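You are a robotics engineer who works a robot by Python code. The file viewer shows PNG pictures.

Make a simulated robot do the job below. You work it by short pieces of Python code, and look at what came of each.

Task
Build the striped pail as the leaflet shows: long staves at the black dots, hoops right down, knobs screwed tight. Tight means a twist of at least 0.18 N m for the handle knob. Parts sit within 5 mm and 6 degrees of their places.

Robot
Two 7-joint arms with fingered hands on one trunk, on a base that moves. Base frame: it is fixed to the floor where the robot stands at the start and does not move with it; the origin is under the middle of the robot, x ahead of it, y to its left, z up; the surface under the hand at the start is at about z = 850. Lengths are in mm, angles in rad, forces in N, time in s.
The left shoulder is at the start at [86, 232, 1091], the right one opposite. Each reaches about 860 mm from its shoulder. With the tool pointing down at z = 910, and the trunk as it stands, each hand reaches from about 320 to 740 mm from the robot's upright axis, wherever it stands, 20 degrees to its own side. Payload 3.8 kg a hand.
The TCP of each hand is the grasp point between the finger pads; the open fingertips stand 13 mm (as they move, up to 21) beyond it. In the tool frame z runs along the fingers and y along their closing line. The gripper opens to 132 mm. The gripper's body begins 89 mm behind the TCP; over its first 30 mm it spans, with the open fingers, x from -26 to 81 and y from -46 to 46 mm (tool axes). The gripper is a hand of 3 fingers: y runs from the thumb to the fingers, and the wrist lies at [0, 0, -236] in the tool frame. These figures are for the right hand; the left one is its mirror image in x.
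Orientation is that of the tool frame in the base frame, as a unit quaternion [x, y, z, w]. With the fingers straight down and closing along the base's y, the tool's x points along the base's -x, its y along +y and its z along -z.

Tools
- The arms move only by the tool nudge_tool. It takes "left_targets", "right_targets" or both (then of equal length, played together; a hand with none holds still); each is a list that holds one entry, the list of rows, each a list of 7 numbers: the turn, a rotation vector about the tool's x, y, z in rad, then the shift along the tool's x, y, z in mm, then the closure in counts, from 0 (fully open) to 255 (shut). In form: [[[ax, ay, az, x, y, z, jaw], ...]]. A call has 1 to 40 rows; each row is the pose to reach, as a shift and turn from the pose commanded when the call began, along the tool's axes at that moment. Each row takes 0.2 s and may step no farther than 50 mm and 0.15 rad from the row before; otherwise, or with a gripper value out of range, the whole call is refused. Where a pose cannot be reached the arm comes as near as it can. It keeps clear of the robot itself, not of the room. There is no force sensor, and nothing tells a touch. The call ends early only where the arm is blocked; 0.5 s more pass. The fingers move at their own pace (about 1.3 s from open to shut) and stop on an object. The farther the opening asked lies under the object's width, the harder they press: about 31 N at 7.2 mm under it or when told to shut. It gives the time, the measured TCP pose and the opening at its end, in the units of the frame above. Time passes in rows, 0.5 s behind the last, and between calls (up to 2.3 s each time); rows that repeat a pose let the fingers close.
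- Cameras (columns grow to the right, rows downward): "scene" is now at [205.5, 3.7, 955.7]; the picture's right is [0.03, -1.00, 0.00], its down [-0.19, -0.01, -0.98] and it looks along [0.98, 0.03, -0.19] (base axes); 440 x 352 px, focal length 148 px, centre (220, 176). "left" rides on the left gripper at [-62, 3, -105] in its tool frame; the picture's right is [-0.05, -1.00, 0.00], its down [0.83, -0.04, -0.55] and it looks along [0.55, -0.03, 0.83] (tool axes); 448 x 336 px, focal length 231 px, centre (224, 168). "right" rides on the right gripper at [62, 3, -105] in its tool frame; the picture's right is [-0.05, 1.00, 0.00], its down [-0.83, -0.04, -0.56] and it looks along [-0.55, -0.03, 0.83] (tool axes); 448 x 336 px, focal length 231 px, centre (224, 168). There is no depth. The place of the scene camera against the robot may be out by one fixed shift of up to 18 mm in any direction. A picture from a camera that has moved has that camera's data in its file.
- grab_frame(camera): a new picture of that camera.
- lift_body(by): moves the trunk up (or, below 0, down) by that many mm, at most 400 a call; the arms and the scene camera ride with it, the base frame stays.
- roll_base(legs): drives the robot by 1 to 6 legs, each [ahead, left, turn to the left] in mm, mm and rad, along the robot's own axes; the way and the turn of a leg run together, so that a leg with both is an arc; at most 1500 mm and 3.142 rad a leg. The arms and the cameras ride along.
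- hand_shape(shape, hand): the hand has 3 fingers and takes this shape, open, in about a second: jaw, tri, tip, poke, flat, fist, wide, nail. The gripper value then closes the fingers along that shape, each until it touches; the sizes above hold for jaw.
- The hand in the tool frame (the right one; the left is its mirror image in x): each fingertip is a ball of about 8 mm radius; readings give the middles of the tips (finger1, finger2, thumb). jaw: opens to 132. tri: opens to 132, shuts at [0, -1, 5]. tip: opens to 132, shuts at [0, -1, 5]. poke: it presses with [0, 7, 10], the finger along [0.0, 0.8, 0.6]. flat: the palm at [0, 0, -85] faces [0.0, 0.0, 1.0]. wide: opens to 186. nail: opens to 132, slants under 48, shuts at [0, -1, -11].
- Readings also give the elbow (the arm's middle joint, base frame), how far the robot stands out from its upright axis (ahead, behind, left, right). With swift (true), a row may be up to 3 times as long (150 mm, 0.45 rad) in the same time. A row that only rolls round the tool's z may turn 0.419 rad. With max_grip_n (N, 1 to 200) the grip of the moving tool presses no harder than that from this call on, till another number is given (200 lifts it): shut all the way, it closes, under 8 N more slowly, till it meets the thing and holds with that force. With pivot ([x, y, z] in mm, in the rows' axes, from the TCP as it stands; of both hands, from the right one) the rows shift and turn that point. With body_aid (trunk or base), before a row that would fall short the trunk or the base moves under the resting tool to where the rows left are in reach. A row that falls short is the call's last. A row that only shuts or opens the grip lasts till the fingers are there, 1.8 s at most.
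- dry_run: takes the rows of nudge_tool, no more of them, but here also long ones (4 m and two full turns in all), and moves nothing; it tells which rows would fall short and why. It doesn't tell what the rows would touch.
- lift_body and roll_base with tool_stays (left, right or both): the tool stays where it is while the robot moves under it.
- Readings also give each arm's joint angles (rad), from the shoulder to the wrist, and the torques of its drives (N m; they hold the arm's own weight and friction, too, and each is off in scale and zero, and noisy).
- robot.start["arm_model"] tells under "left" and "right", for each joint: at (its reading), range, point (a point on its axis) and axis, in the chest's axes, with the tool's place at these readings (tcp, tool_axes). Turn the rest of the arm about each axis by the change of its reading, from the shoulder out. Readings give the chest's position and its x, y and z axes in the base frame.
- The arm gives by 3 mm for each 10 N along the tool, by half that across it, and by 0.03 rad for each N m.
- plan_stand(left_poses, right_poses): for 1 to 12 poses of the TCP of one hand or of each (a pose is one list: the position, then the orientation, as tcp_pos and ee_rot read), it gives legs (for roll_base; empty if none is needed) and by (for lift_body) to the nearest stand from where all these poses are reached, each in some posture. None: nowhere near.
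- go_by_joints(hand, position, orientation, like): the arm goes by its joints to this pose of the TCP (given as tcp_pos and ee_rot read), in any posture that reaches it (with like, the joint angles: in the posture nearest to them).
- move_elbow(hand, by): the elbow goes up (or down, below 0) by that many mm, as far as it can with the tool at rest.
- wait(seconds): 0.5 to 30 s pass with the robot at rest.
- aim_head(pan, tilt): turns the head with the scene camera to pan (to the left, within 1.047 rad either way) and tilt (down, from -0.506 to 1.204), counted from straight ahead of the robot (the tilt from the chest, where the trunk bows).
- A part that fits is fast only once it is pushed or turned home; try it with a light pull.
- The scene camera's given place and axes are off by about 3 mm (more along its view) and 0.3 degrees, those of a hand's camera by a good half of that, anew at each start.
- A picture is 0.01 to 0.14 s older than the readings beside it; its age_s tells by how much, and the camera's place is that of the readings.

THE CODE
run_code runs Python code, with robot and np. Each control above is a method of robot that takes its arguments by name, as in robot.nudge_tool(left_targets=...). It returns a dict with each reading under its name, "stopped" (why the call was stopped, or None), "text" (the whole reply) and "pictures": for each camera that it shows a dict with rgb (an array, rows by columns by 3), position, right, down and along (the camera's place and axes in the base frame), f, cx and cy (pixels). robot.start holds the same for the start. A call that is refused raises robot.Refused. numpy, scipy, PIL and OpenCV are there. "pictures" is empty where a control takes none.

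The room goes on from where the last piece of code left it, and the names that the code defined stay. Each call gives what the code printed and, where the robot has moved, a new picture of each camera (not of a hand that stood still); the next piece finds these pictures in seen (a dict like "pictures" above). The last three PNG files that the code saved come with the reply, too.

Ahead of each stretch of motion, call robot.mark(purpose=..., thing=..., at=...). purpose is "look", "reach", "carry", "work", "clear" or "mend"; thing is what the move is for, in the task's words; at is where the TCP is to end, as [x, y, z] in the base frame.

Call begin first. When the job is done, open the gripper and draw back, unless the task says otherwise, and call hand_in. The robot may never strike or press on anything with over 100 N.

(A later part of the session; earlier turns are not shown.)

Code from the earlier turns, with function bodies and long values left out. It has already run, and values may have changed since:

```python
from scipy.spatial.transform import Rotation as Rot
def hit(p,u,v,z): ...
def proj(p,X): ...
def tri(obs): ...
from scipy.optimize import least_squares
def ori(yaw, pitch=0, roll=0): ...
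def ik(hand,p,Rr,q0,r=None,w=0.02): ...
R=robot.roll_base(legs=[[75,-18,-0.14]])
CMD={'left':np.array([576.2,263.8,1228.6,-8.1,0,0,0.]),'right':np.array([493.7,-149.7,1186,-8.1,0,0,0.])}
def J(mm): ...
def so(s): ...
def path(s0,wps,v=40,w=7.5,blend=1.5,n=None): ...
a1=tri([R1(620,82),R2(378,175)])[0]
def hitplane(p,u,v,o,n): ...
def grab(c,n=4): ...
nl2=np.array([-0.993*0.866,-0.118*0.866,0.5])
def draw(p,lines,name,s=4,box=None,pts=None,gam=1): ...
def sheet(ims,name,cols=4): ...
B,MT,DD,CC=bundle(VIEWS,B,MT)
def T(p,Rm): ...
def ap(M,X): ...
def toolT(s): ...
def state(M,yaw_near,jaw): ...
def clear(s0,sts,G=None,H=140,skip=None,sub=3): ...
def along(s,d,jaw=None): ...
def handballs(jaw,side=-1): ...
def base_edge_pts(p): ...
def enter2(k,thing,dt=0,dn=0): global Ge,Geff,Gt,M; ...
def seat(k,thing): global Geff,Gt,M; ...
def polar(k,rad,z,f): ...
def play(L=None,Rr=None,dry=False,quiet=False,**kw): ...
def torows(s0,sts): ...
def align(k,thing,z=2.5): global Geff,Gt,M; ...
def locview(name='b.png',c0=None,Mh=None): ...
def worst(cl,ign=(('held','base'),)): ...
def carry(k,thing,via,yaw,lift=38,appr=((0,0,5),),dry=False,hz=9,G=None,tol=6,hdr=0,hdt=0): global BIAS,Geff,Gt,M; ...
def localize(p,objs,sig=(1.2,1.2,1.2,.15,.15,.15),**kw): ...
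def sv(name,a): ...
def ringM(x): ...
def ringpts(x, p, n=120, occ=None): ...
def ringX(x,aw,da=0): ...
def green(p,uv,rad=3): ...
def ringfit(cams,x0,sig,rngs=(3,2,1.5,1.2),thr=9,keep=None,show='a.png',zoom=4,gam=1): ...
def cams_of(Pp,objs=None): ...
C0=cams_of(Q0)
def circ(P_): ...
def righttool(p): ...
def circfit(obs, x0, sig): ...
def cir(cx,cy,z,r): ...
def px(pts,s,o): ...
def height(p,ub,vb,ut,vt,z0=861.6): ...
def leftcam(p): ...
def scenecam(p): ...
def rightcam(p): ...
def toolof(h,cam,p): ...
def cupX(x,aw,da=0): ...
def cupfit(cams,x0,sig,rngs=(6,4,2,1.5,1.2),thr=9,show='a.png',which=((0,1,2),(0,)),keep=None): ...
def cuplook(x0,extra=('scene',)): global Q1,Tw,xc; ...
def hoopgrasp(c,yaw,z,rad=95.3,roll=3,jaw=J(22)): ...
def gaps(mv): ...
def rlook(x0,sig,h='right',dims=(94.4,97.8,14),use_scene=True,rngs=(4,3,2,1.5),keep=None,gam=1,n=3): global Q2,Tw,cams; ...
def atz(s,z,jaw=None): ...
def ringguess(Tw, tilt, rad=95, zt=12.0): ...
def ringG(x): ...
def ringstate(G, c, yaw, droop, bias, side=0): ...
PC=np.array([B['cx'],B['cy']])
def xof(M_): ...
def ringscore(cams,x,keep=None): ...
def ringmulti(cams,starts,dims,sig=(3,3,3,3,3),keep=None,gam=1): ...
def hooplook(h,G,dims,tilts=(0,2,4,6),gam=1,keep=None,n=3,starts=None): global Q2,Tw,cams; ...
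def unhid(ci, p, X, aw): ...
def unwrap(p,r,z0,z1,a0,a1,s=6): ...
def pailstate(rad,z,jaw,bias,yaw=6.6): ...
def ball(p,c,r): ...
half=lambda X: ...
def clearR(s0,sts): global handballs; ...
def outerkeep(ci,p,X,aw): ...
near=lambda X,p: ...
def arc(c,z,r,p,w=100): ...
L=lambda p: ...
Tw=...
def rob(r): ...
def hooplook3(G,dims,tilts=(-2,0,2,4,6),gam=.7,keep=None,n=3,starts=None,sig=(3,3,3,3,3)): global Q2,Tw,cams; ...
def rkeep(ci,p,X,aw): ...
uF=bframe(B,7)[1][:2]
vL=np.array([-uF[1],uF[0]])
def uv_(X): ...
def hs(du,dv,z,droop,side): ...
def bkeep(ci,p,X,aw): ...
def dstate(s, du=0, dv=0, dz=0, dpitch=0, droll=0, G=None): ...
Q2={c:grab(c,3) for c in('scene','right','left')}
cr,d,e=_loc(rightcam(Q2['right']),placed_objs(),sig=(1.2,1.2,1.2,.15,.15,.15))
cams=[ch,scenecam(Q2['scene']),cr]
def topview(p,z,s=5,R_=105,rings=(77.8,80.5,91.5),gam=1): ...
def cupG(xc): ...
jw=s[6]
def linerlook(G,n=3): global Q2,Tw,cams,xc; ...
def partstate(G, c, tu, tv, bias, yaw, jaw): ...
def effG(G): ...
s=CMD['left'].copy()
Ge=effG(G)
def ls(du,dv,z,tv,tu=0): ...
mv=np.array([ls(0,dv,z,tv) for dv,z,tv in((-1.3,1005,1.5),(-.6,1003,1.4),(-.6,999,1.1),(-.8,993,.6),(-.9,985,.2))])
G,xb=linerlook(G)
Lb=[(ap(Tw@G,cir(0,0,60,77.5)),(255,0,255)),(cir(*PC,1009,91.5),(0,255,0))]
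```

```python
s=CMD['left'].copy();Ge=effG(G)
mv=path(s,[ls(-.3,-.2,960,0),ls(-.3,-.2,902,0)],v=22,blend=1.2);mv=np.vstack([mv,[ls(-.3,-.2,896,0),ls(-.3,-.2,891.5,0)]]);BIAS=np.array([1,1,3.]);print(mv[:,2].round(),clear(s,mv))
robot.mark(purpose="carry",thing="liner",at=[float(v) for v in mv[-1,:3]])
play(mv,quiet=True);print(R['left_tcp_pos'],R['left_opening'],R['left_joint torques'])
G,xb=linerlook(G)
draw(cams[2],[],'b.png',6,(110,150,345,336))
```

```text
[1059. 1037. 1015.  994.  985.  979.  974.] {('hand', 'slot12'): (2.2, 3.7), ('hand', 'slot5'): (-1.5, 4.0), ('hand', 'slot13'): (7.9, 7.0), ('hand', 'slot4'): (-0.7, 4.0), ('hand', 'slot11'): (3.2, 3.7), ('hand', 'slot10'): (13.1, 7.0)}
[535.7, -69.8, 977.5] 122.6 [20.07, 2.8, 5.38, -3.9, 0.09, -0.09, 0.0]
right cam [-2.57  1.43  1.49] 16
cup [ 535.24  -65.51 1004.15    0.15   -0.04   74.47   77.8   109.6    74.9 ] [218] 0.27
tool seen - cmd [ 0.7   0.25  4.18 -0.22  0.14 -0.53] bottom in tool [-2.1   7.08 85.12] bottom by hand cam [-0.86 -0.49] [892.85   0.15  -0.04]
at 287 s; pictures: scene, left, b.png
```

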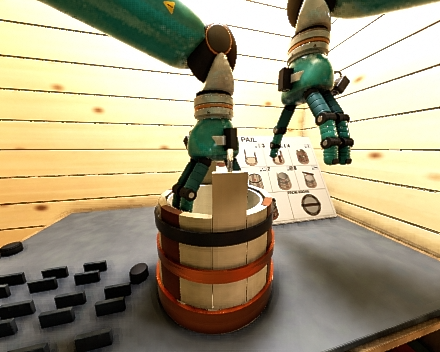

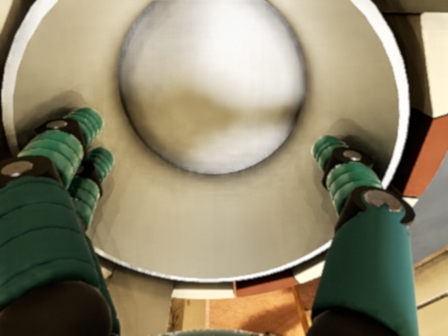

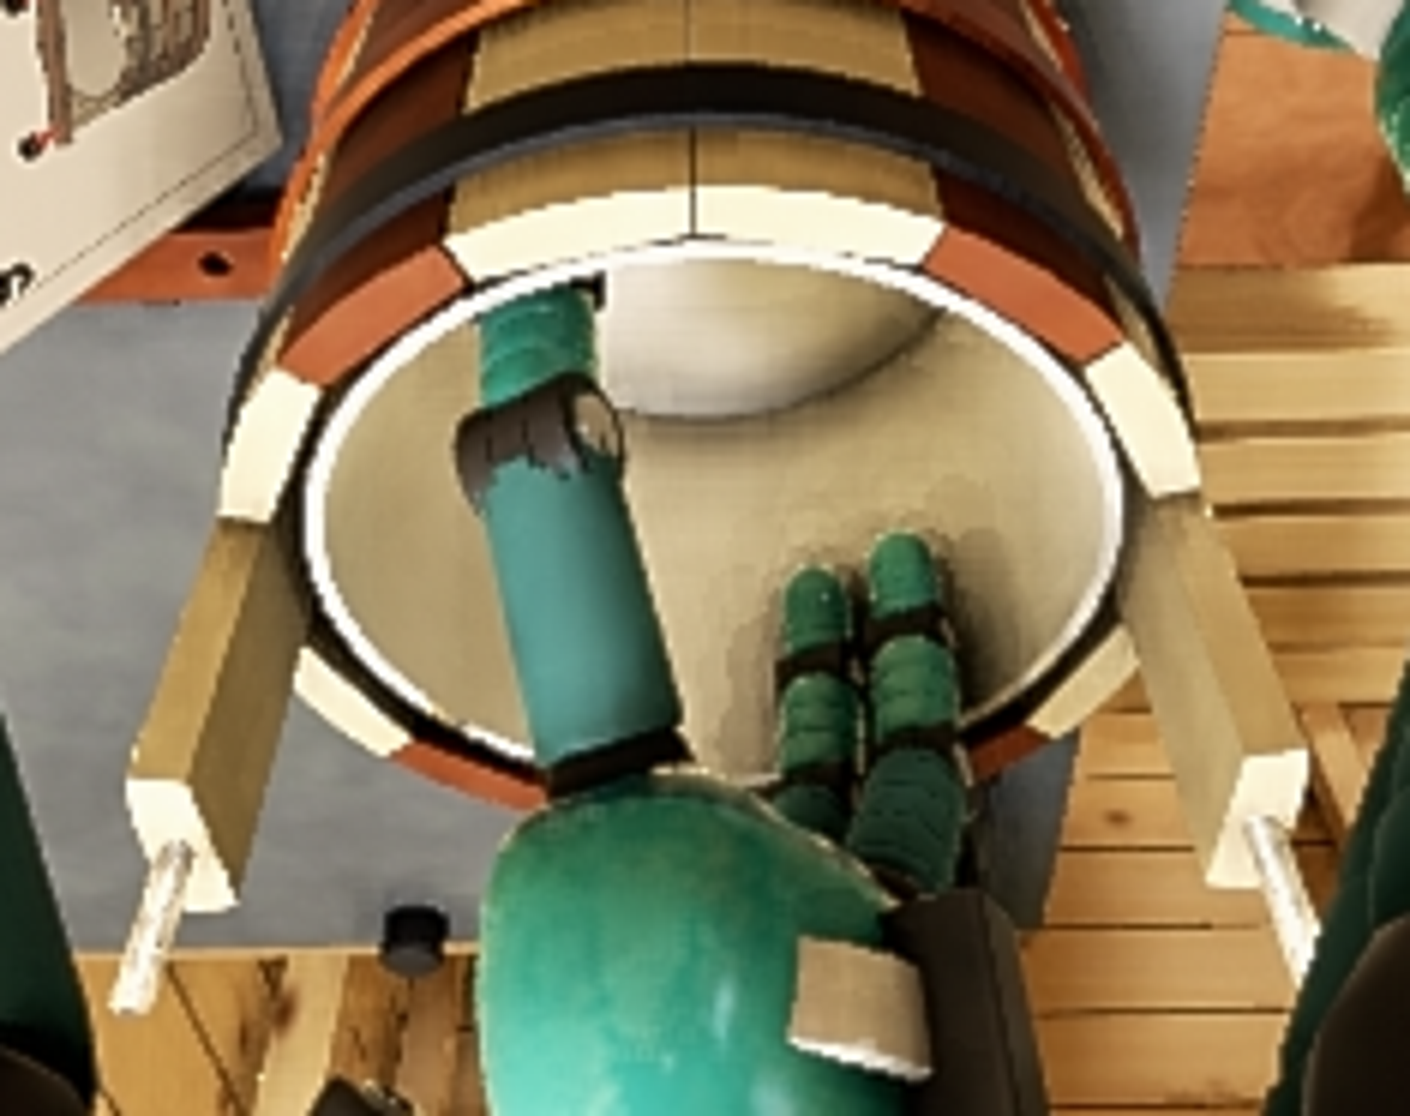

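```python
print(a1,nl2)
ims=[]
for p in (CC[0],CC[1],CC[2]):
    c=proj(p,[767,-25,880]);ims.append(draw(p,[],None,7,(c[0]-32,c[1]-55,c[0]+32,c[1]+55),gam=.8))
sheet(ims,'a.png',3)
# pictures of the right hand while it held the red hoop are gone; use the scene at the start and the right camera
ims=[]
for p,rad in ((CC[5],24),(CC[6],24),(CC[3],40),(cr,40)):
    c=proj(p,[700,-25,880]);ims.append(draw(p,[],None,330/rad,(c[0]-rad,c[1]-rad,c[0]+rad,c[1]+rad),gam=.8))
sheet(ims,'b.png',2)
```

```text
[ 784.75  -56.45 1094.18] [-0.86 -0.1   0.5 ]
at 287 s; pictures: a.png, b.png
```

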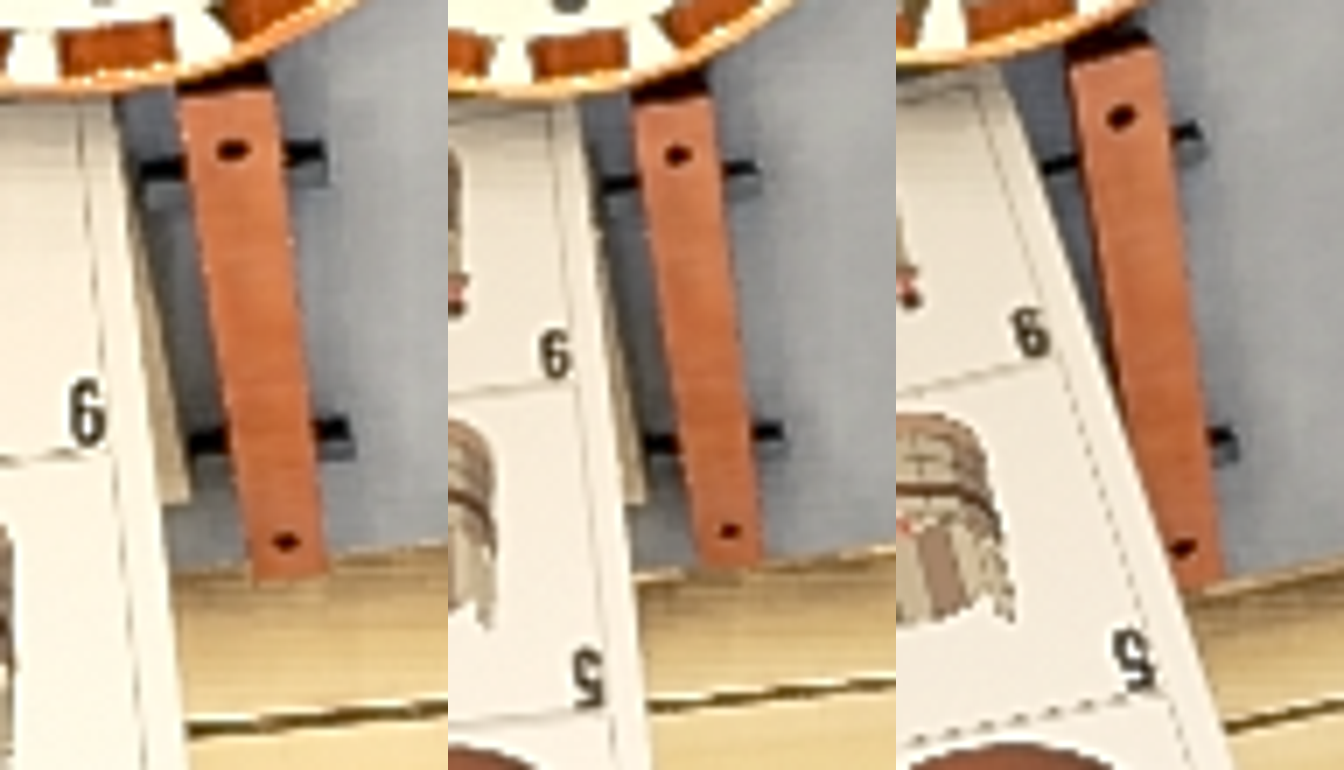

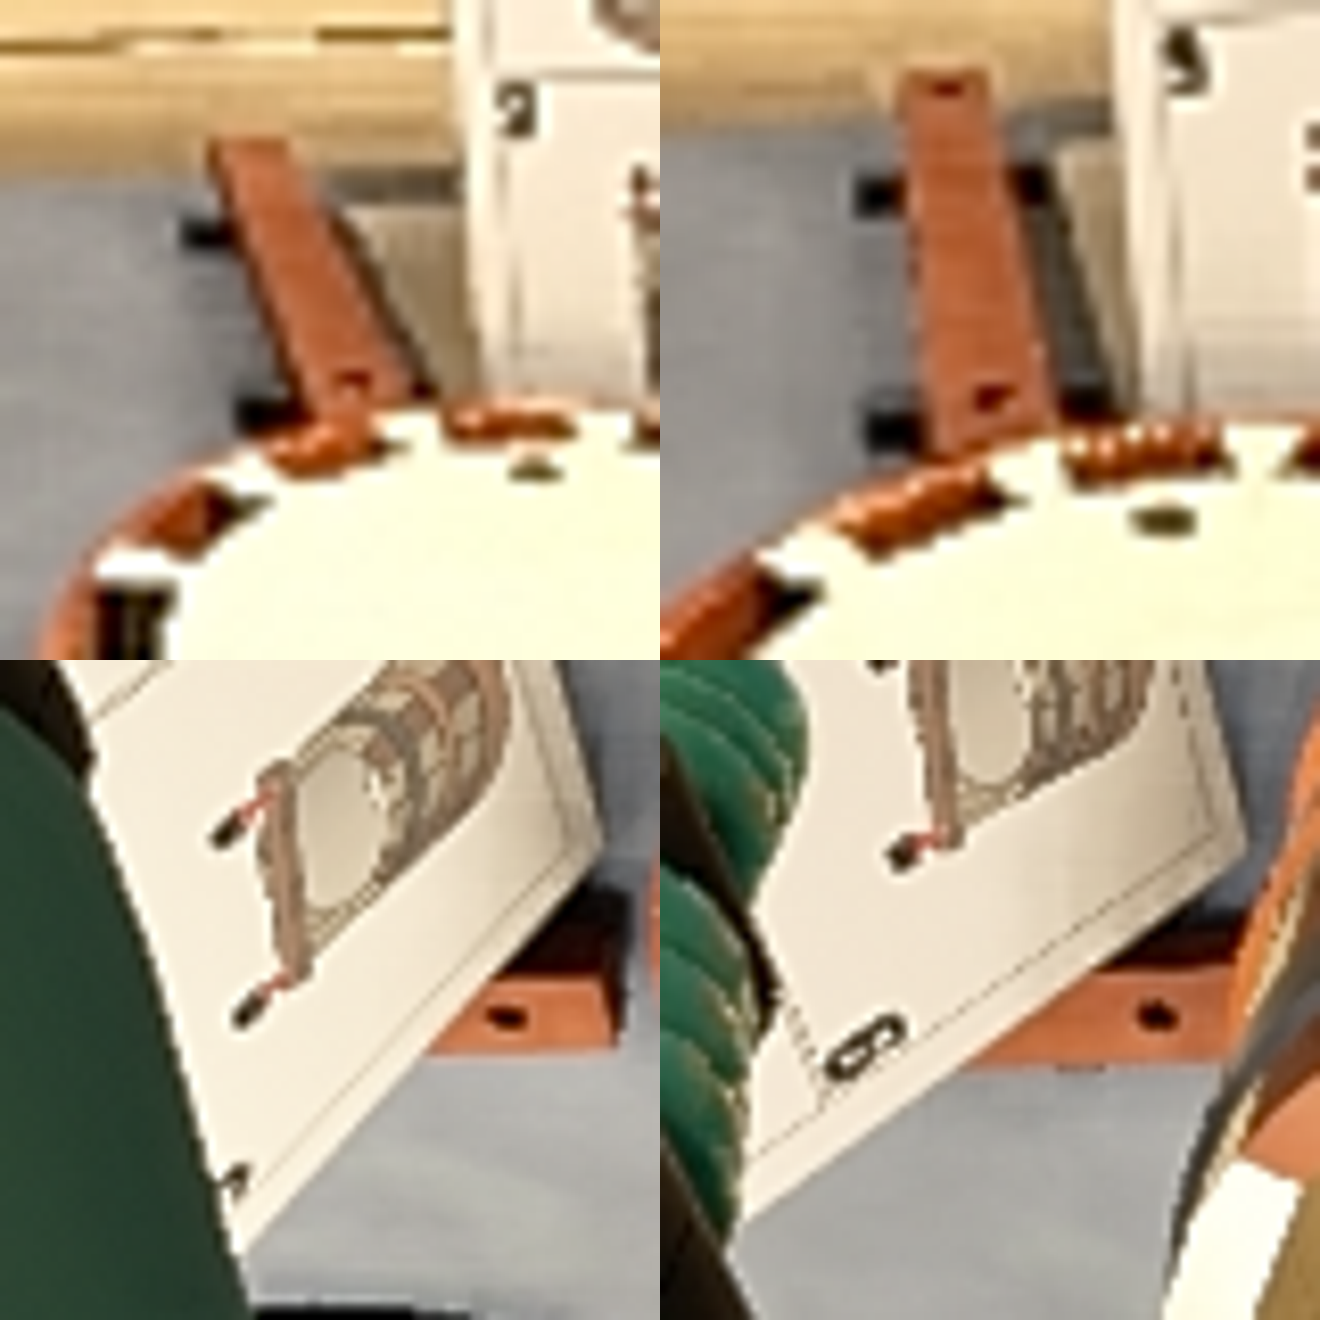

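```python
def org(p,X,rx,ry): c=proj(p,X);return np.array([int(c[0]-rx),int(c[1]-ry)])
oA=[org(p,[767,-25,880],32,55) for p in CC[:3]]
def pa(i,u,v): return (CC[i],*((np.array([u-448*i,v]))/7+oA[i]))
PB=[(CC[5],24),(CC[6],24),(CC[3],40),(cr,40)]
def pb(i,u,v): p,rad=PB[i];return (p,*((np.array([u-660*(i%2),v-660*(i//2)]))/(330/rad)+org(p,[700,-25,880],rad,rad)))
pts={'near hole':[pa(0,233,150),pa(1,678,155),pa(2,1121,117),pb(0,353,380),pb(1,990,398),pb(2,507,1017),pb(3,1157,1015)],
'far hole':[pa(0,286,541),pa(1,730,531),pa(2,1183,548),pb(1,946,88)],
'near top left':[pa(0,275,88),pa(1,713,92),pa(2,1157,43),pb(2,616,1048)],
'near top right':[pa(0,178,97),pa(1,632,100),pa(2,1070,65),pb(2,602,977)],
'near bottom right':[pb(2,620,908),pa(2,1066,42)],
'far top left':[pa(0,329,573),pa(1,766,566),pb(0,215,140),pb(1,897,70)],
'far top right':[pa(0,252,581),pa(1,701,571),pb(0,286,138),pb(1,988,68)],
'leaf corner':[pb(2,603,845),pb(3,1247,845),pa(2,1001,68)],
'flap far':[pa(0,191,501),pa(1,645,502),pb(1,1055,150)]}
HP={}
for k_,o in pts.items(): X,e=tri(o);HP[k_]=X;print(k_,X.round(1),np.abs(e).max())
for nm,o in (('edge',[(0,186,765),(0,150,440),(0,118,130),(1,639,765),(1,612,400),(1,582,110),(2,1232,765),(2,1100,330)]),):
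    for i,u,v in o: p,uu,vv=pa(i,u,v);print(nm,hitplane(p,uu,vv,a1,nl2).round(1))
p=scenecam(Q2['scene'])
for u,v in((201.5,135),): print('top corner',hitplane(C0['scene'],u,v,a1,nl2).round(1))
for i,u,v in((0,328,157),(0,355,430),(0,138,170),(0,190,438)): print('rest',hit(*pa(i,u,v),866).round(1))
```

```text
near hole [667.4 -25.  883. ] 0.2
far hole [837.9  -5.4 883. ] 0.3
near top left [647.2 -14.6 881.4] 0.6
near top right [648.4 -38.9 882.3] 0.6
near bottom right [649.3 -36.2 866.5] 0.4
far top left [859.1   8.9 880.7] 0.4
far top right [862.8 -15.5 879.7] 0.4
leaf corner [651.6 -55.8 867. ] 1.1
flap far [845.  -34.2 861.5] 0.3
edge [ 731.   -47.  1003.8]
edge [697.9 -50.7 946.1]
edge [660.6 -54.2 881.1]
edge [ 749.6  -47.9 1035.5]
edge [701.7 -49.5 952.7]
edge [655.9 -53.7 873.1]
edge [ 752.2  -44.  1040.7]
edge [695.8 -47.4 943. ]
top corner [ 801.2  -41.  1125.7]
rest [688.    2.9 866. ]
rest [805.8  17.  866. ]
rest [690.1 -48.7 866. ]
rest [806.9 -34.3 866. ]
at 287 s; pictures: none, as the robot has not moved
```

```python
HC=(HP['near hole']+HP['far hole'])/2;HC[2]=882;hd=HP['far hole']-HP['near hole'];HL2=np.linalg.norm(hd)/2;hu=hd/np.linalg.norm(hd);hu[2]=0;hv=np.array([-hu[1],hu[0],0]);print(HC,HL2,np.degrees(np.arctan2(hu[1],hu[0])))
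L0=np.array([650.,-55.2,863.]);L1=np.array([801.2,-39.5,1126.]);le=(L1-L0);LL=np.linalg.norm(le);le/=LL
def leafd(X):
    D=X-L0;a=np.clip(D@le,0,LL);b=np.clip(-(D@hv),0,400);return np.linalg.norm(D-a[:,None]*le+b[:,None]*hv,axis=1)-2
def fullballs(jaw,side=-1): return np.vstack([handballs(jaw,side),[(0,0,-150,38),(0,0,-180,37),(0,0,-210,42),(0,0,-236,50)]])
def leafclear(st,bias=np.zeros(3)):
    hb=fullballs(st[6]);d=leafd(ap(toolT(st),hb[:,:3])+bias)-hb[:,3];i=d.argmin();return round(d[i],1),hb[i,:3].round().tolist()
for u in(0,12,25):
    for roll in(-5,-8,-11):
        for pitch in(0,):
            st=np.array([*(HC+u*hu)[:2],878,6.6,pitch,roll,J(46)]);w=ap(toolT(st),[0,0,-236]);print(u,roll,pitch,leafclear(st),leafclear(along(st,24)),round(np.linalg.norm(w-[133,208,1200])),round(np.linalg.norm(w-[187,200,1100])))
print(robot.start['chest position'],robot.start['chest axes'],R['chest position'],R['trunk travel left (down, up)'],robot.start['trunk travel left (down, up)'])
st=np.array([*(HC+12*hu)[:2],878,6.6,0,-8,J(46)]);print(robot.plan_stand(left_poses=[[*map(float,st[:3]),*map(float,so(st).as_quat())]])['text'])
```

```text
[752.66 -15.22 882.  ] 85.82787054803177 6.577601375098217
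0 -5 0 (np.float64(3.3), [0.0, 0.0, -150.0]) (np.float64(-4.7), [0.0, -20.0, -114.0]) 656 596
0 -8 0 (np.float64(7.7), [0.0, -20.0, -114.0]) (np.float64(0.2), [0.0, -20.0, -114.0]) 651 591
0 -11 0 (np.float64(12.0), [0.0, -20.0, -114.0]) (np.float64(5.5), [0.0, -20.0, -114.0]) 646 586
12 -5 0 (np.float64(2.9), [0.0, 0.0, -236.0]) (np.float64(2.8), [0.0, -20.0, -114.0]) 666 607
12 -8 0 (np.float64(14.1), [0.0, 0.0, -236.0]) (np.float64(6.6), [0.0, -20.0, -114.0]) 662 602
12 -11 0 (np.float64(19.5), [0.0, -20.0, -114.0]) (np.float64(11.1), [0.0, -20.0, -114.0]) 657 597
25 -5 0 (np.float64(-0.6), [0.0, 0.0, -236.0]) (np.float64(3.4), [0.0, 0.0, -236.0]) 678 619
25 -8 0 (np.float64(11.3), [0.0, 0.0, -236.0]) (np.float64(14.0), [0.0, 0.0, -150.0]) 673 614
25 -11 0 (np.float64(23.2), [0.0, 0.0, -236.0]) (np.float64(19.0), [0.0, -20.0, -114.0]) 669 609
[40.4, -0.6, 1072.5] [[0.8929, 0.0, -0.4503], [0.0, 1.0, 0.0], [0.4503, 0.0, 0.8929]] [55.6, -21.8, 1182.5] [-480.0, 2.0] [-375.0, 107.0]
legs: [[0.0, 0.0, -0.524]]
by: -100.0
at 287 s; pictures: scene
```

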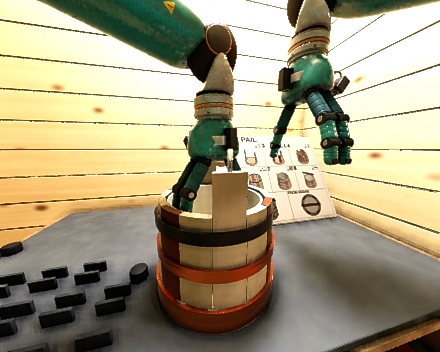

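```python
def fakeR(frac,dturn=0,dx=0):
    h=R['robot x, y, heading'];Rz=Rot.from_euler('z',h[2]+dturn).as_matrix();R0=Rot.from_euler('z',h[2]).as_matrix()
    c1=R0.T@(np.array(R['chest position'])-[h[0],h[1],0]);c0=np.array(robot.start['chest position']);p1=np.arcsin(-R['chest axes'][0][2]);p0=np.arcsin(.4503)
    c=Rz@(c1+(c0-c1)*frac+[dx,0,0])+[h[0],h[1],0];A=Rz@Rot.from_euler('y',p1+(p0-p1)*frac).as_matrix()
    return {'chest position':c.tolist(),'chest axes':A.T.tolist()}
for u,roll,pitch in((12,-10,0),(6,-10,0),(0,-11,0),(6,-11,3)):
  st=np.array([*(HC+u*hu)[:2],878,6.6,pitch,roll,J(46)]);print(u,roll,pitch,leafclear(st),leafclear(along(st,22)))
  for fr,dt,dx in((0,0,0),(1,0,0),(1.3,0,0),(0,-.2,0),(0,-.3,0),(0,0,60)):
    r2=fakeR(fr,dt,dx);q,e,ea=ik('left',st[:3],so(st),[1.7,.8,-1.65,.8,-1.25,1.3,-1.],r2,.005);print('  ',fr,dt,dx,q.round(2),round(e,1),round(ea,1))
```

```text
12 -10 0 (np.float64(18.2), [0.0, -20.0, -114.0]) (np.float64(10.2), [0.0, -20.0, -114.0])
   0 0 0 [ 1.6   0.26 -1.57  0.19 -1.15  1.24 -1.11] 15.9 5.1
   1 0 0 [ 2.1   0.69 -1.54  0.81 -1.21  1.39 -0.77] 0.0 0.0
   1.3 0 0 [ 2.24  0.79 -1.51  0.95 -1.24  1.44 -0.68] 0.0 0.0
   0 -0.2 0 [ 1.54  0.62 -1.59  0.55 -1.15  1.24 -0.95] 0.0 0.0
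   0 -0.3 0 [ 1.52  0.86 -1.62  0.84 -1.16  1.16 -0.81] 0.0 0.0
   0 0 60 [ 1.61  0.5  -1.61  0.73 -1.19  1.2  -0.83] 0.0 0.0
6 -10 0 (np.float64(14.2), [0.0, -20.0, -114.0]) (np.float64(6.9), [0.0, -20.0, -114.0])
   0 0 0 [ 1.6   0.25 -1.57  0.19 -1.15  1.25 -1.11] 13.4 4.4
   1 0 0 [ 2.1   0.71 -1.54  0.87 -1.22  1.38 -0.73] 0.0 0.0
   1.3 0 0 [ 2.24  0.81 -1.51  1.   -1.24  1.43 -0.65] 0.0 0.0
   0 -0.2 0 [ 1.55  0.66 -1.6   0.64 -1.16  1.22 -0.9 ] 0.0 0.0
   0 -0.3 0 [ 1.53  0.89 -1.63  0.89 -1.16  1.14 -0.78] 0.0 0.0
   0 0 60 [ 1.61  0.53 -1.62  0.79 -1.2   1.18 -0.8 ] 0.0 0.0
0 -11 0 (np.float64(12.0), [0.0, -20.0, -114.0]) (np.float64(5.9), [0.0, -20.0, -114.0])
   0 0 0 [ 1.6   0.26 -1.57  0.19 -1.13  1.26 -1.11] 10.4 3.4
   1 0 0 [ 2.09  0.75 -1.53  0.93 -1.22  1.36 -0.71] 0.0 0.0
   1.3 0 0 [ 2.23  0.84 -1.5   1.06 -1.24  1.41 -0.63] 0.0 0.0
   0 -0.2 0 [ 1.55  0.71 -1.6   0.73 -1.16  1.18 -0.86] 0.0 0.0
   0 -0.3 0 [ 1.53  0.92 -1.63  0.96 -1.16  1.12 -0.76] 0.0 0.0
   0 0 60 [ 1.61  0.56 -1.62  0.86 -1.2   1.15 -0.77] 0.0 0.0
6 -11 3 (np.float64(12.0), [0.0, -20.0, -114.0]) (np.float64(5.9), [0.0, -20.0, -114.0])
   0 0 0 [ 1.6   0.25 -1.58  0.19 -1.15  1.22 -1.11] 8.1 2.6
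   1 0 0 [ 2.09  0.77 -1.54  0.98 -1.26  1.31 -0.68] 0.0 0.0
   1.3 0 0 [ 2.23  0.86 -1.5   1.1  -1.28  1.37 -0.6 ] 0.0 0.0
   0 -0.2 0 [ 1.55  0.73 -1.62  0.79 -1.19  1.13 -0.82] 0.0 0.0
   0 -0.3 0 [ 1.53  0.93 -1.65  1.   -1.21  1.06 -0.72] 0.0 0.0
   0 0 60 [ 1.62  0.58 -1.63  0.91 -1.24  1.1  -0.73] 0.0 0.0
at 287 s; pictures: none, as the robot has not moved
```

```python
for p,u,v in((C0['scene'],928/3,190/3),(C0['scene'],915/3,325/3)):
    X=hitplane(p,u,v,np.array([680,-537,0.]),hv);print('corner',X.round(), 'u from handle centre',((X-HC)@hu).round())
s=CMD['left'].copy();o_=along(s,1.5,J(84));stg=np.array([690,78,1042,6.6,0,-10,J(48)])
mv=path(o_,[along(o_,52,J(70)),[560,-25,1048,25,0,-3,J(55)],stg],v=36,w=8,blend=1.5);BIAS=np.array([1,0,3.]);print(mv.round(),clear(o_,mv))
```

```text
corner [ 961. -505. 1440.] u from handle centre 151.0
corner [ 960. -505. 1259.] u from handle centre 150.0
[[ 536.  -70.  986.   35.   -1.   -1.   98.]
 [ 537.  -68. 1013.   35.   -1.   -2.  113.]
 [ 544.  -54. 1034.   31.   -0.   -2.  130.]
 [ 561.  -29. 1045.   26.   -0.   -3.  145.]
 [ 583.   -7. 1047.   22.    0.   -4.  151.]
 [ 609.   14. 1046.   18.    0.   -6.  154.]
 [ 634.   34. 1045.   14.    0.   -7.  156.]
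 [ 660.   54. 1043.   11.    0.   -8.  159.]
 [ 682.   72. 1042.    8.    0.  -10.  161.]
 [ 690.   78. 1042.    7.    0.  -10.  162.]] {('hand', 'slot7'): (-2.6, 5.7), ('hand', 'slot5'): (13.6, 0.0), ('hand', 'slot4'): (13.8, 0.0)}
at 287 s; pictures: none, as the robot has not moved
```

```python
mv=path(o_,[along(o_,54,J(70)),[545,5,1046,27,0,-3,J(55)],[600,62,1044,16,0,-7,J(50)],stg],v=36,w=8,blend=1.6);cl=clear(o_,mv);print(mv.round(),cl)
if worst(cl)>8:
    robot.mark(purpose="clear",thing="liner",at=[float(v) for v in along(o_,54)[:3]])
    play([along(s,1,J(104)),o_],quiet=True);print(R['left_opening'],R['left_fingertips'])
    robot.mark(purpose="reach",thing="handle",at=[float(v) for v in stg[:3]])
    play(mv,quiet=True);print(R['left_tcp_pos'],R['left_opening'],R['left_joint angles'],R['chest position'])
    Q3={c:grab(c,4) for c in('scene','left','right')}
    draw(Q3['right'],[],'b.png',6,(110,105,345,336));draw(Q3['left'],[],'a.png',3)
```

```text
[[ 536.  -70.  987.   35.   -1.   -1.   99.]
 [ 536.  -67. 1016.   35.   -1.   -2.  114.]
 [ 539.  -45. 1035.   32.   -0.   -2.  129.]
 [ 544.  -11. 1042.   29.   -0.   -3.  142.]
 [ 559.   19. 1045.   24.   -0.   -4.  151.]
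 [ 584.   45. 1045.   19.    0.   -6.  156.]
 [ 613.   63. 1044.   15.    0.   -7.  159.]
 [ 648.   70. 1043.   11.    0.   -9.  160.]
 [ 679.   76. 1042.    8.    0.  -10.  162.]
 [ 690.   78. 1042.    7.    0.  -10.  162.]] {('hand', 'slot7'): (14.6, 1.0), ('hand', 'slot5'): (13.6, 0.0), ('hand', 'slot4'): (13.8, 0.0)}
94.3 [[-11.9, 52.2, 5.2], [11.7, 51.9, 4.6], [-0.2, -53.9, 3.8]]
[687.7, 77.9, 1042.2] 50.2 [1.815, 0.883, -1.539, 1.086, -1.152, 1.412, -0.766] [57.4, -21.1, 1182.3]
at 290 s; pictures: scene, left, b.png, a.png
```

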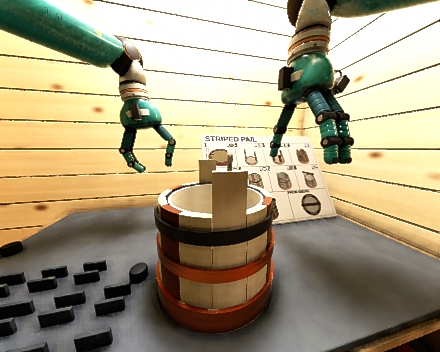

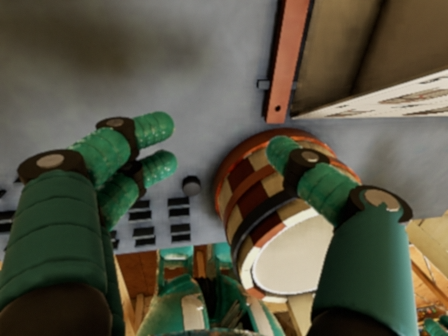

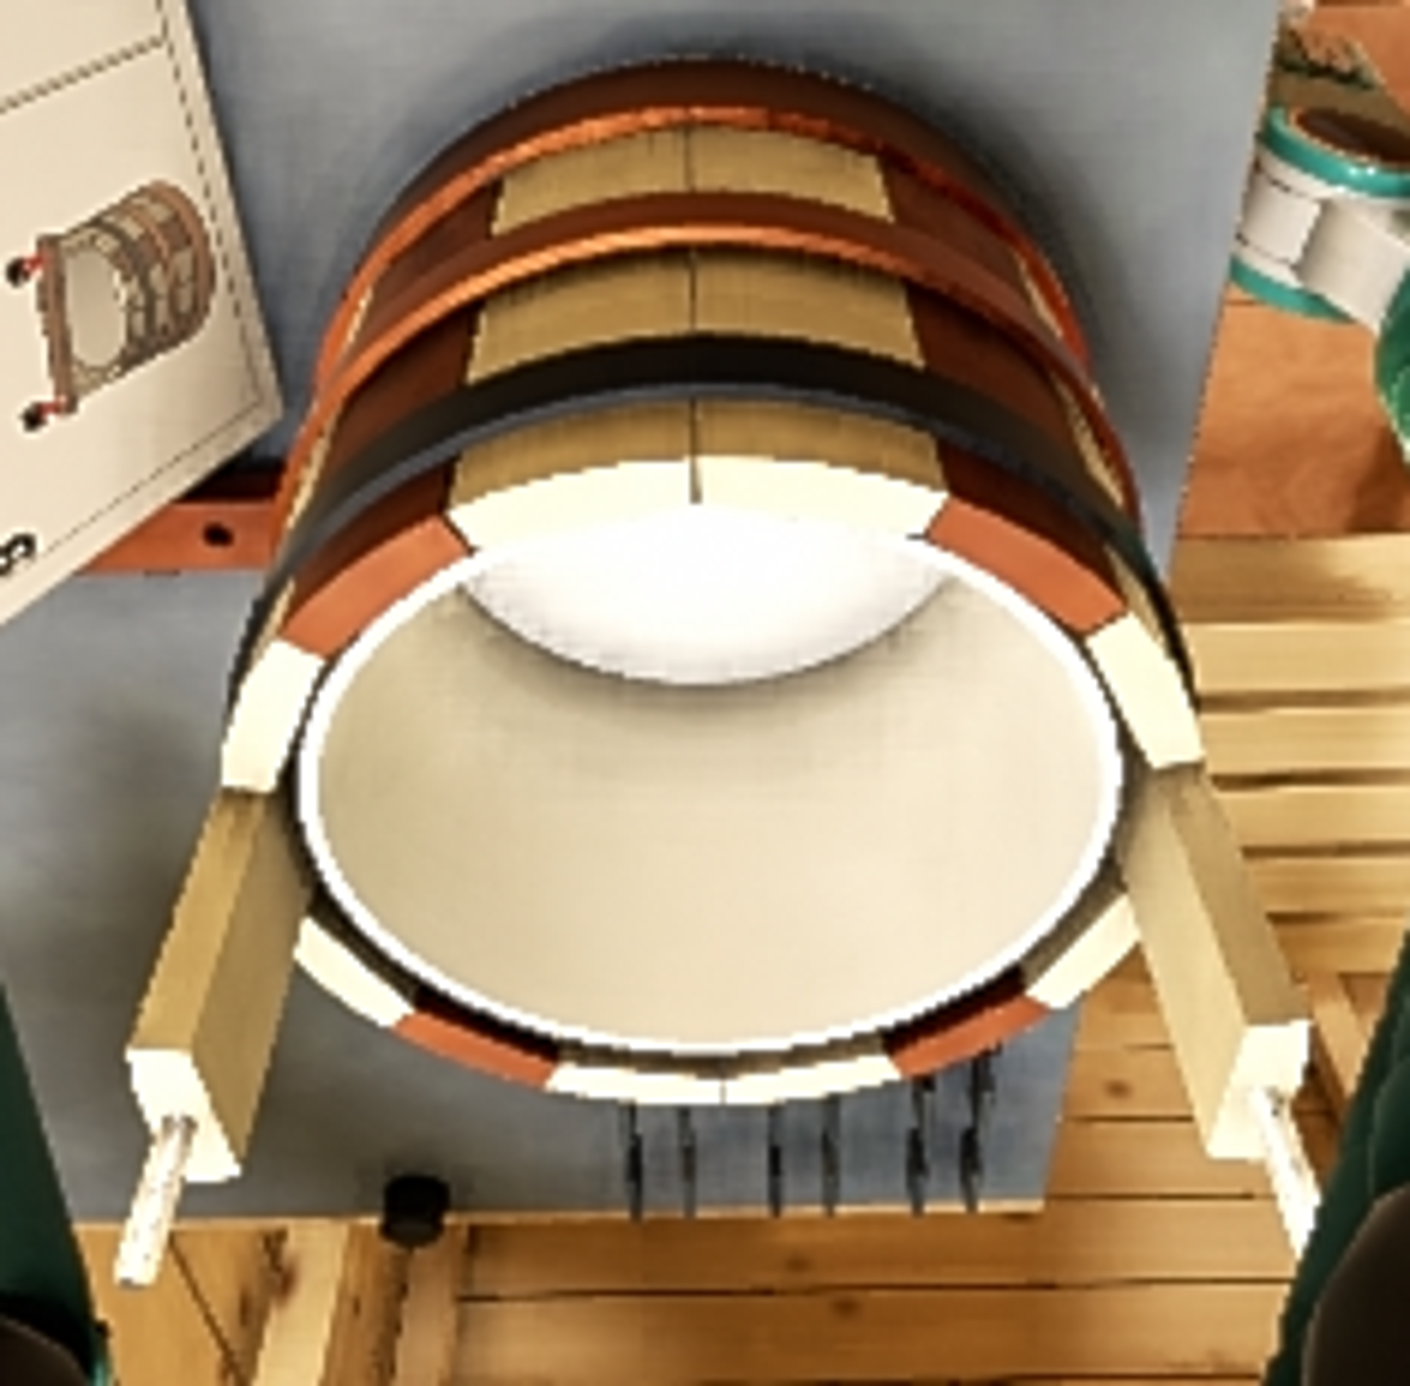

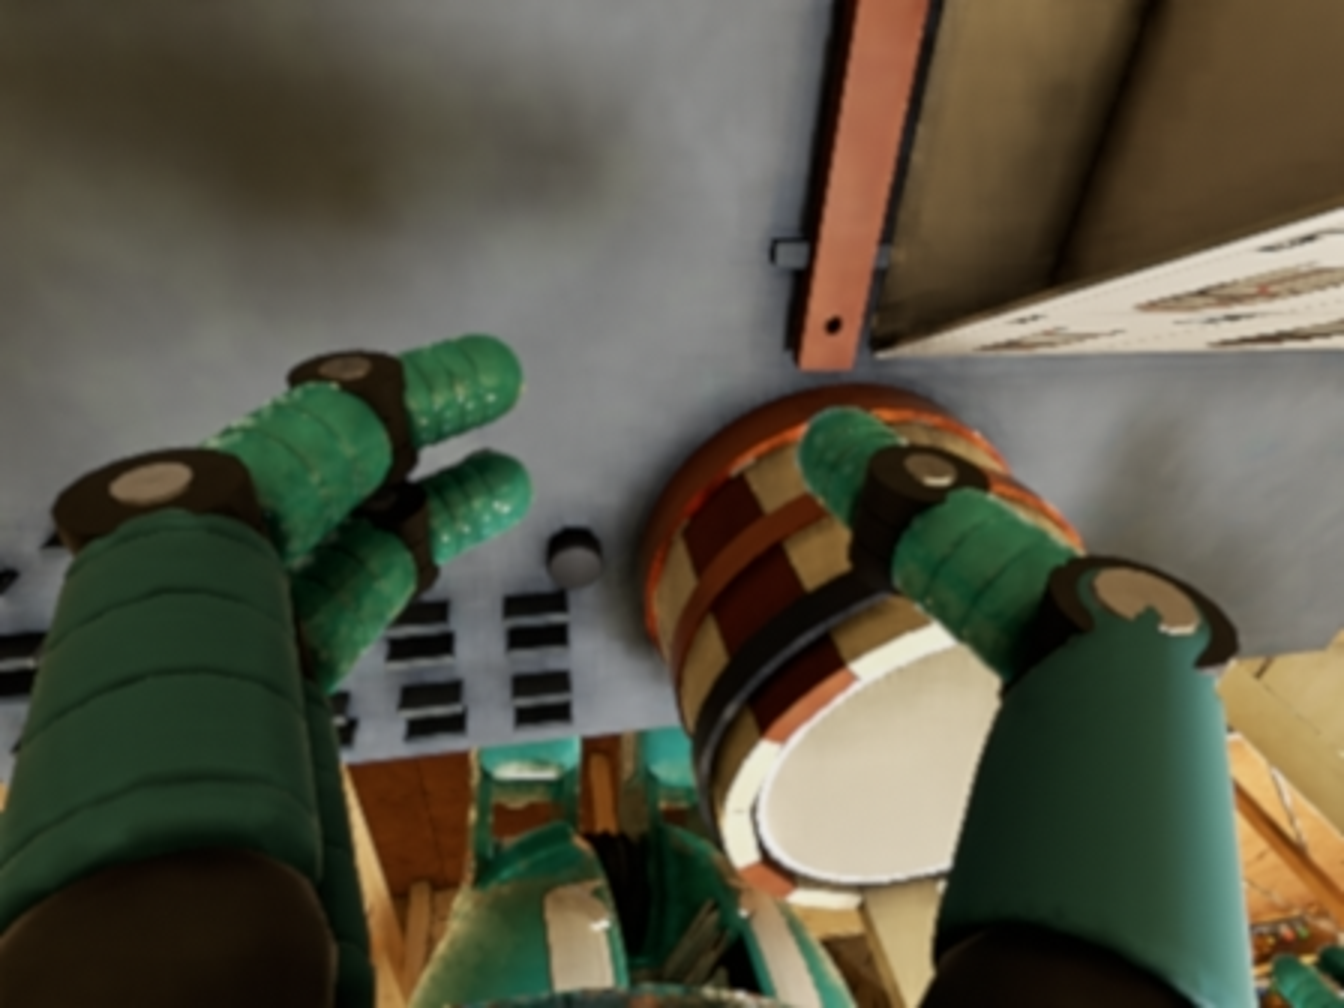

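```python
cl_=leftcam(Q3['left'])
def huv(X): d=np.asarray(X)-HC;return np.array([d@hu,d@hv,X[2]]).round(1)
for nm,u,v,z in(('rib',1055,275,864),('rib',1150,5,864),('flap',942,5,864),('flap',880,330,864),('hole',833,325,882),('left edge',855,5,882),('left edge',800,365,882),('right edge',928,5,882),('right edge',853,365,882),('knob1',575,560,880)): print(nm,huv(hit(cl_,u/3,v/3,z)),hit(cl_,u/3,v/3,z).round(1))
for u,v in((875,352),(1100,275),(1340,195)): print('leaf edge',huv(hitplane(cl_,u/3,v/3,a1,nl2)))
print(huv(L0),huv(L1))
R_before=R
robot.mark(purpose="reach",thing="handle",at=[690.,78.,937.])
r=robot.lift_body(by=-105);print(r['text'])
```

```text
rib [ -68.8 -111.   864. ] [ 697.  -133.3  864. ]
rib [  31.  -110.9  864. ] [ 796.1 -121.8  864. ]
flap [ 26. -27. 864.] [781.6 -39.1 864. ]
flap [-93.7 -31.3 864. ] [663.1 -57.1 864. ]
hole [-84.8   0.1 882. ] [668.4 -24.9 882. ]
left edge [ 23.2  13.1 882. ] [774.2   0.5 882. ]
left edge [-102.3   11.7  882. ] [649.7 -15.3 882. ]
right edge [ 24.7 -12.6 882. ] [778.6 -24.9 882. ]
right edge [-102.8  -12.6  882. ] [652.  -39.6 882. ]
knob1 [-201.4  109.7  880. ] [540.   70.7 880. ]
leaf edge [-100.6  -26.4  873. ]
leaf edge [-34.9 -23.6 986.8]
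leaf edge [  -7.1  -23.7 1035. ]
[-106.6  -28.   863. ] [  45.4  -29.7 1126. ]
clock: 291.8
left_tcp_pos: [689.2, 78.3, 940.9]
left_ee_rot: [-0.058, 0.994, -0.09, 0.009]
left_opening: 50.2
left_shape: jaw
left_fingertips: [[-11.9, 33.3, 4.7], [12.5, 32.2, 4.0], [0.0, -33.2, 3.3]]
left_joint angles: [1.897, 1.103, -1.075, 1.449, -1.428, 1.613, -0.515]
left_joint torques: [21.31, 3.61, 6.65, -2.43, 0.11, -0.27, -0.03]
left_elbow: [486.9, 335.2, 1108.4]
right_tcp_pos: [552.5, -218.8, 971.5]
right_ee_rot: [0.75, -0.661, 0.0, -0.002]
right_opening: 131.0
right_shape: jaw
right_fingertips: [[11.9, 72.5, 4.8], [-12.1, 73.4, 5.5], [0.2, -74.7, 4.1]]
right_joint angles: [1.817, 0.908, -0.766, 1.735, 1.606, -2.016, -2.182]
right_joint torques: [11.35, 3.18, 6.22, 0.64, 0.15, 0.08, -0.19]
right_elbow: [401.2, -444.4, 1078.1]
trunk travel left (down, up): [-375.0, 107.0]
robot x, y, heading: [73.3, -20.7, -0.142]
stands out: [675.0, 280.0, 483.0, 444.0]
chest position: [113.2, -30.3, 1073.9]
chest axes: [[0.8836, -0.1246, -0.4513], [0.1397, 0.9902, 0.0], [0.4469, -0.0631, 0.8924]]
head pan, tilt: [0.033, 0.187]
at 292 s; pictures: scene, right, left
```

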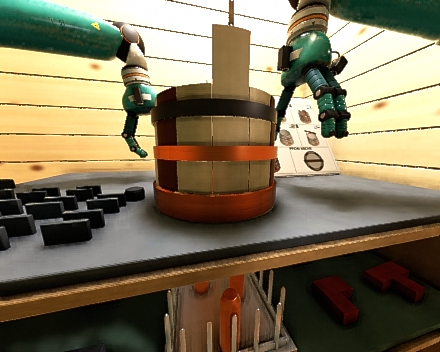

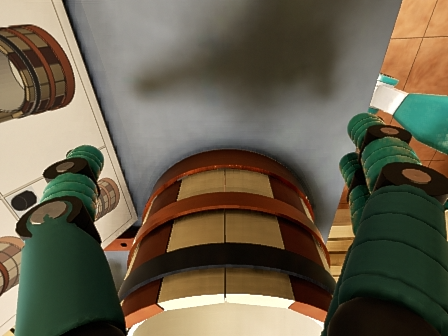

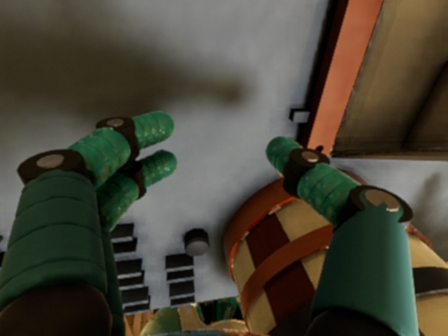

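```python
R=r
def synccmd(h):
    t=robot.dry_run(**{h+'_targets':[[[0,0,0,0,0,0,float(CMD[h][6])]]]})['text'];tips=np.array(eval(t.split('(base frame):')[1].strip().split('\n')[0]))
    off=(tips-so(CMD[h]).apply(R[h+'_fingertips'])).mean(0);print(h,'cmd pos by dry run',off.round(1),'old',CMD[h][:3].round(1),'read',R[h+'_tcp_pos'],state(T([0,0,0],Rot.from_quat(R[h+'_ee_rot'])),CMD[h][3],0)[3:6].round(2));return off
oL=synccmd('left');oR=synccmd('right')
Q4={c:grab(c,4) for c in('scene','left','right')}
p=scenecam(Q4['scene']);print(p['position']);draw(p,[],'a.png',9,(142,75,288,230))
draw(Q4['right'],[],'b.png',6,(105,140,345,320))
```

```text
left cmd pos by dry run [688.7  77.5 937.1] old [ 690.   78. 1042.] read [689.2, 78.3, 940.9] [  6.72   0.43 -10.37]
right cmd pos by dry run [ 552.6 -218.1  970.1] old [ 552. -218. 1075.] read [552.5, -218.8, 971.5] [97.22  0.15 -0.17]
[283.47 -45.12 945.17]
at 292 s; pictures: scene, a.png, b.png
```

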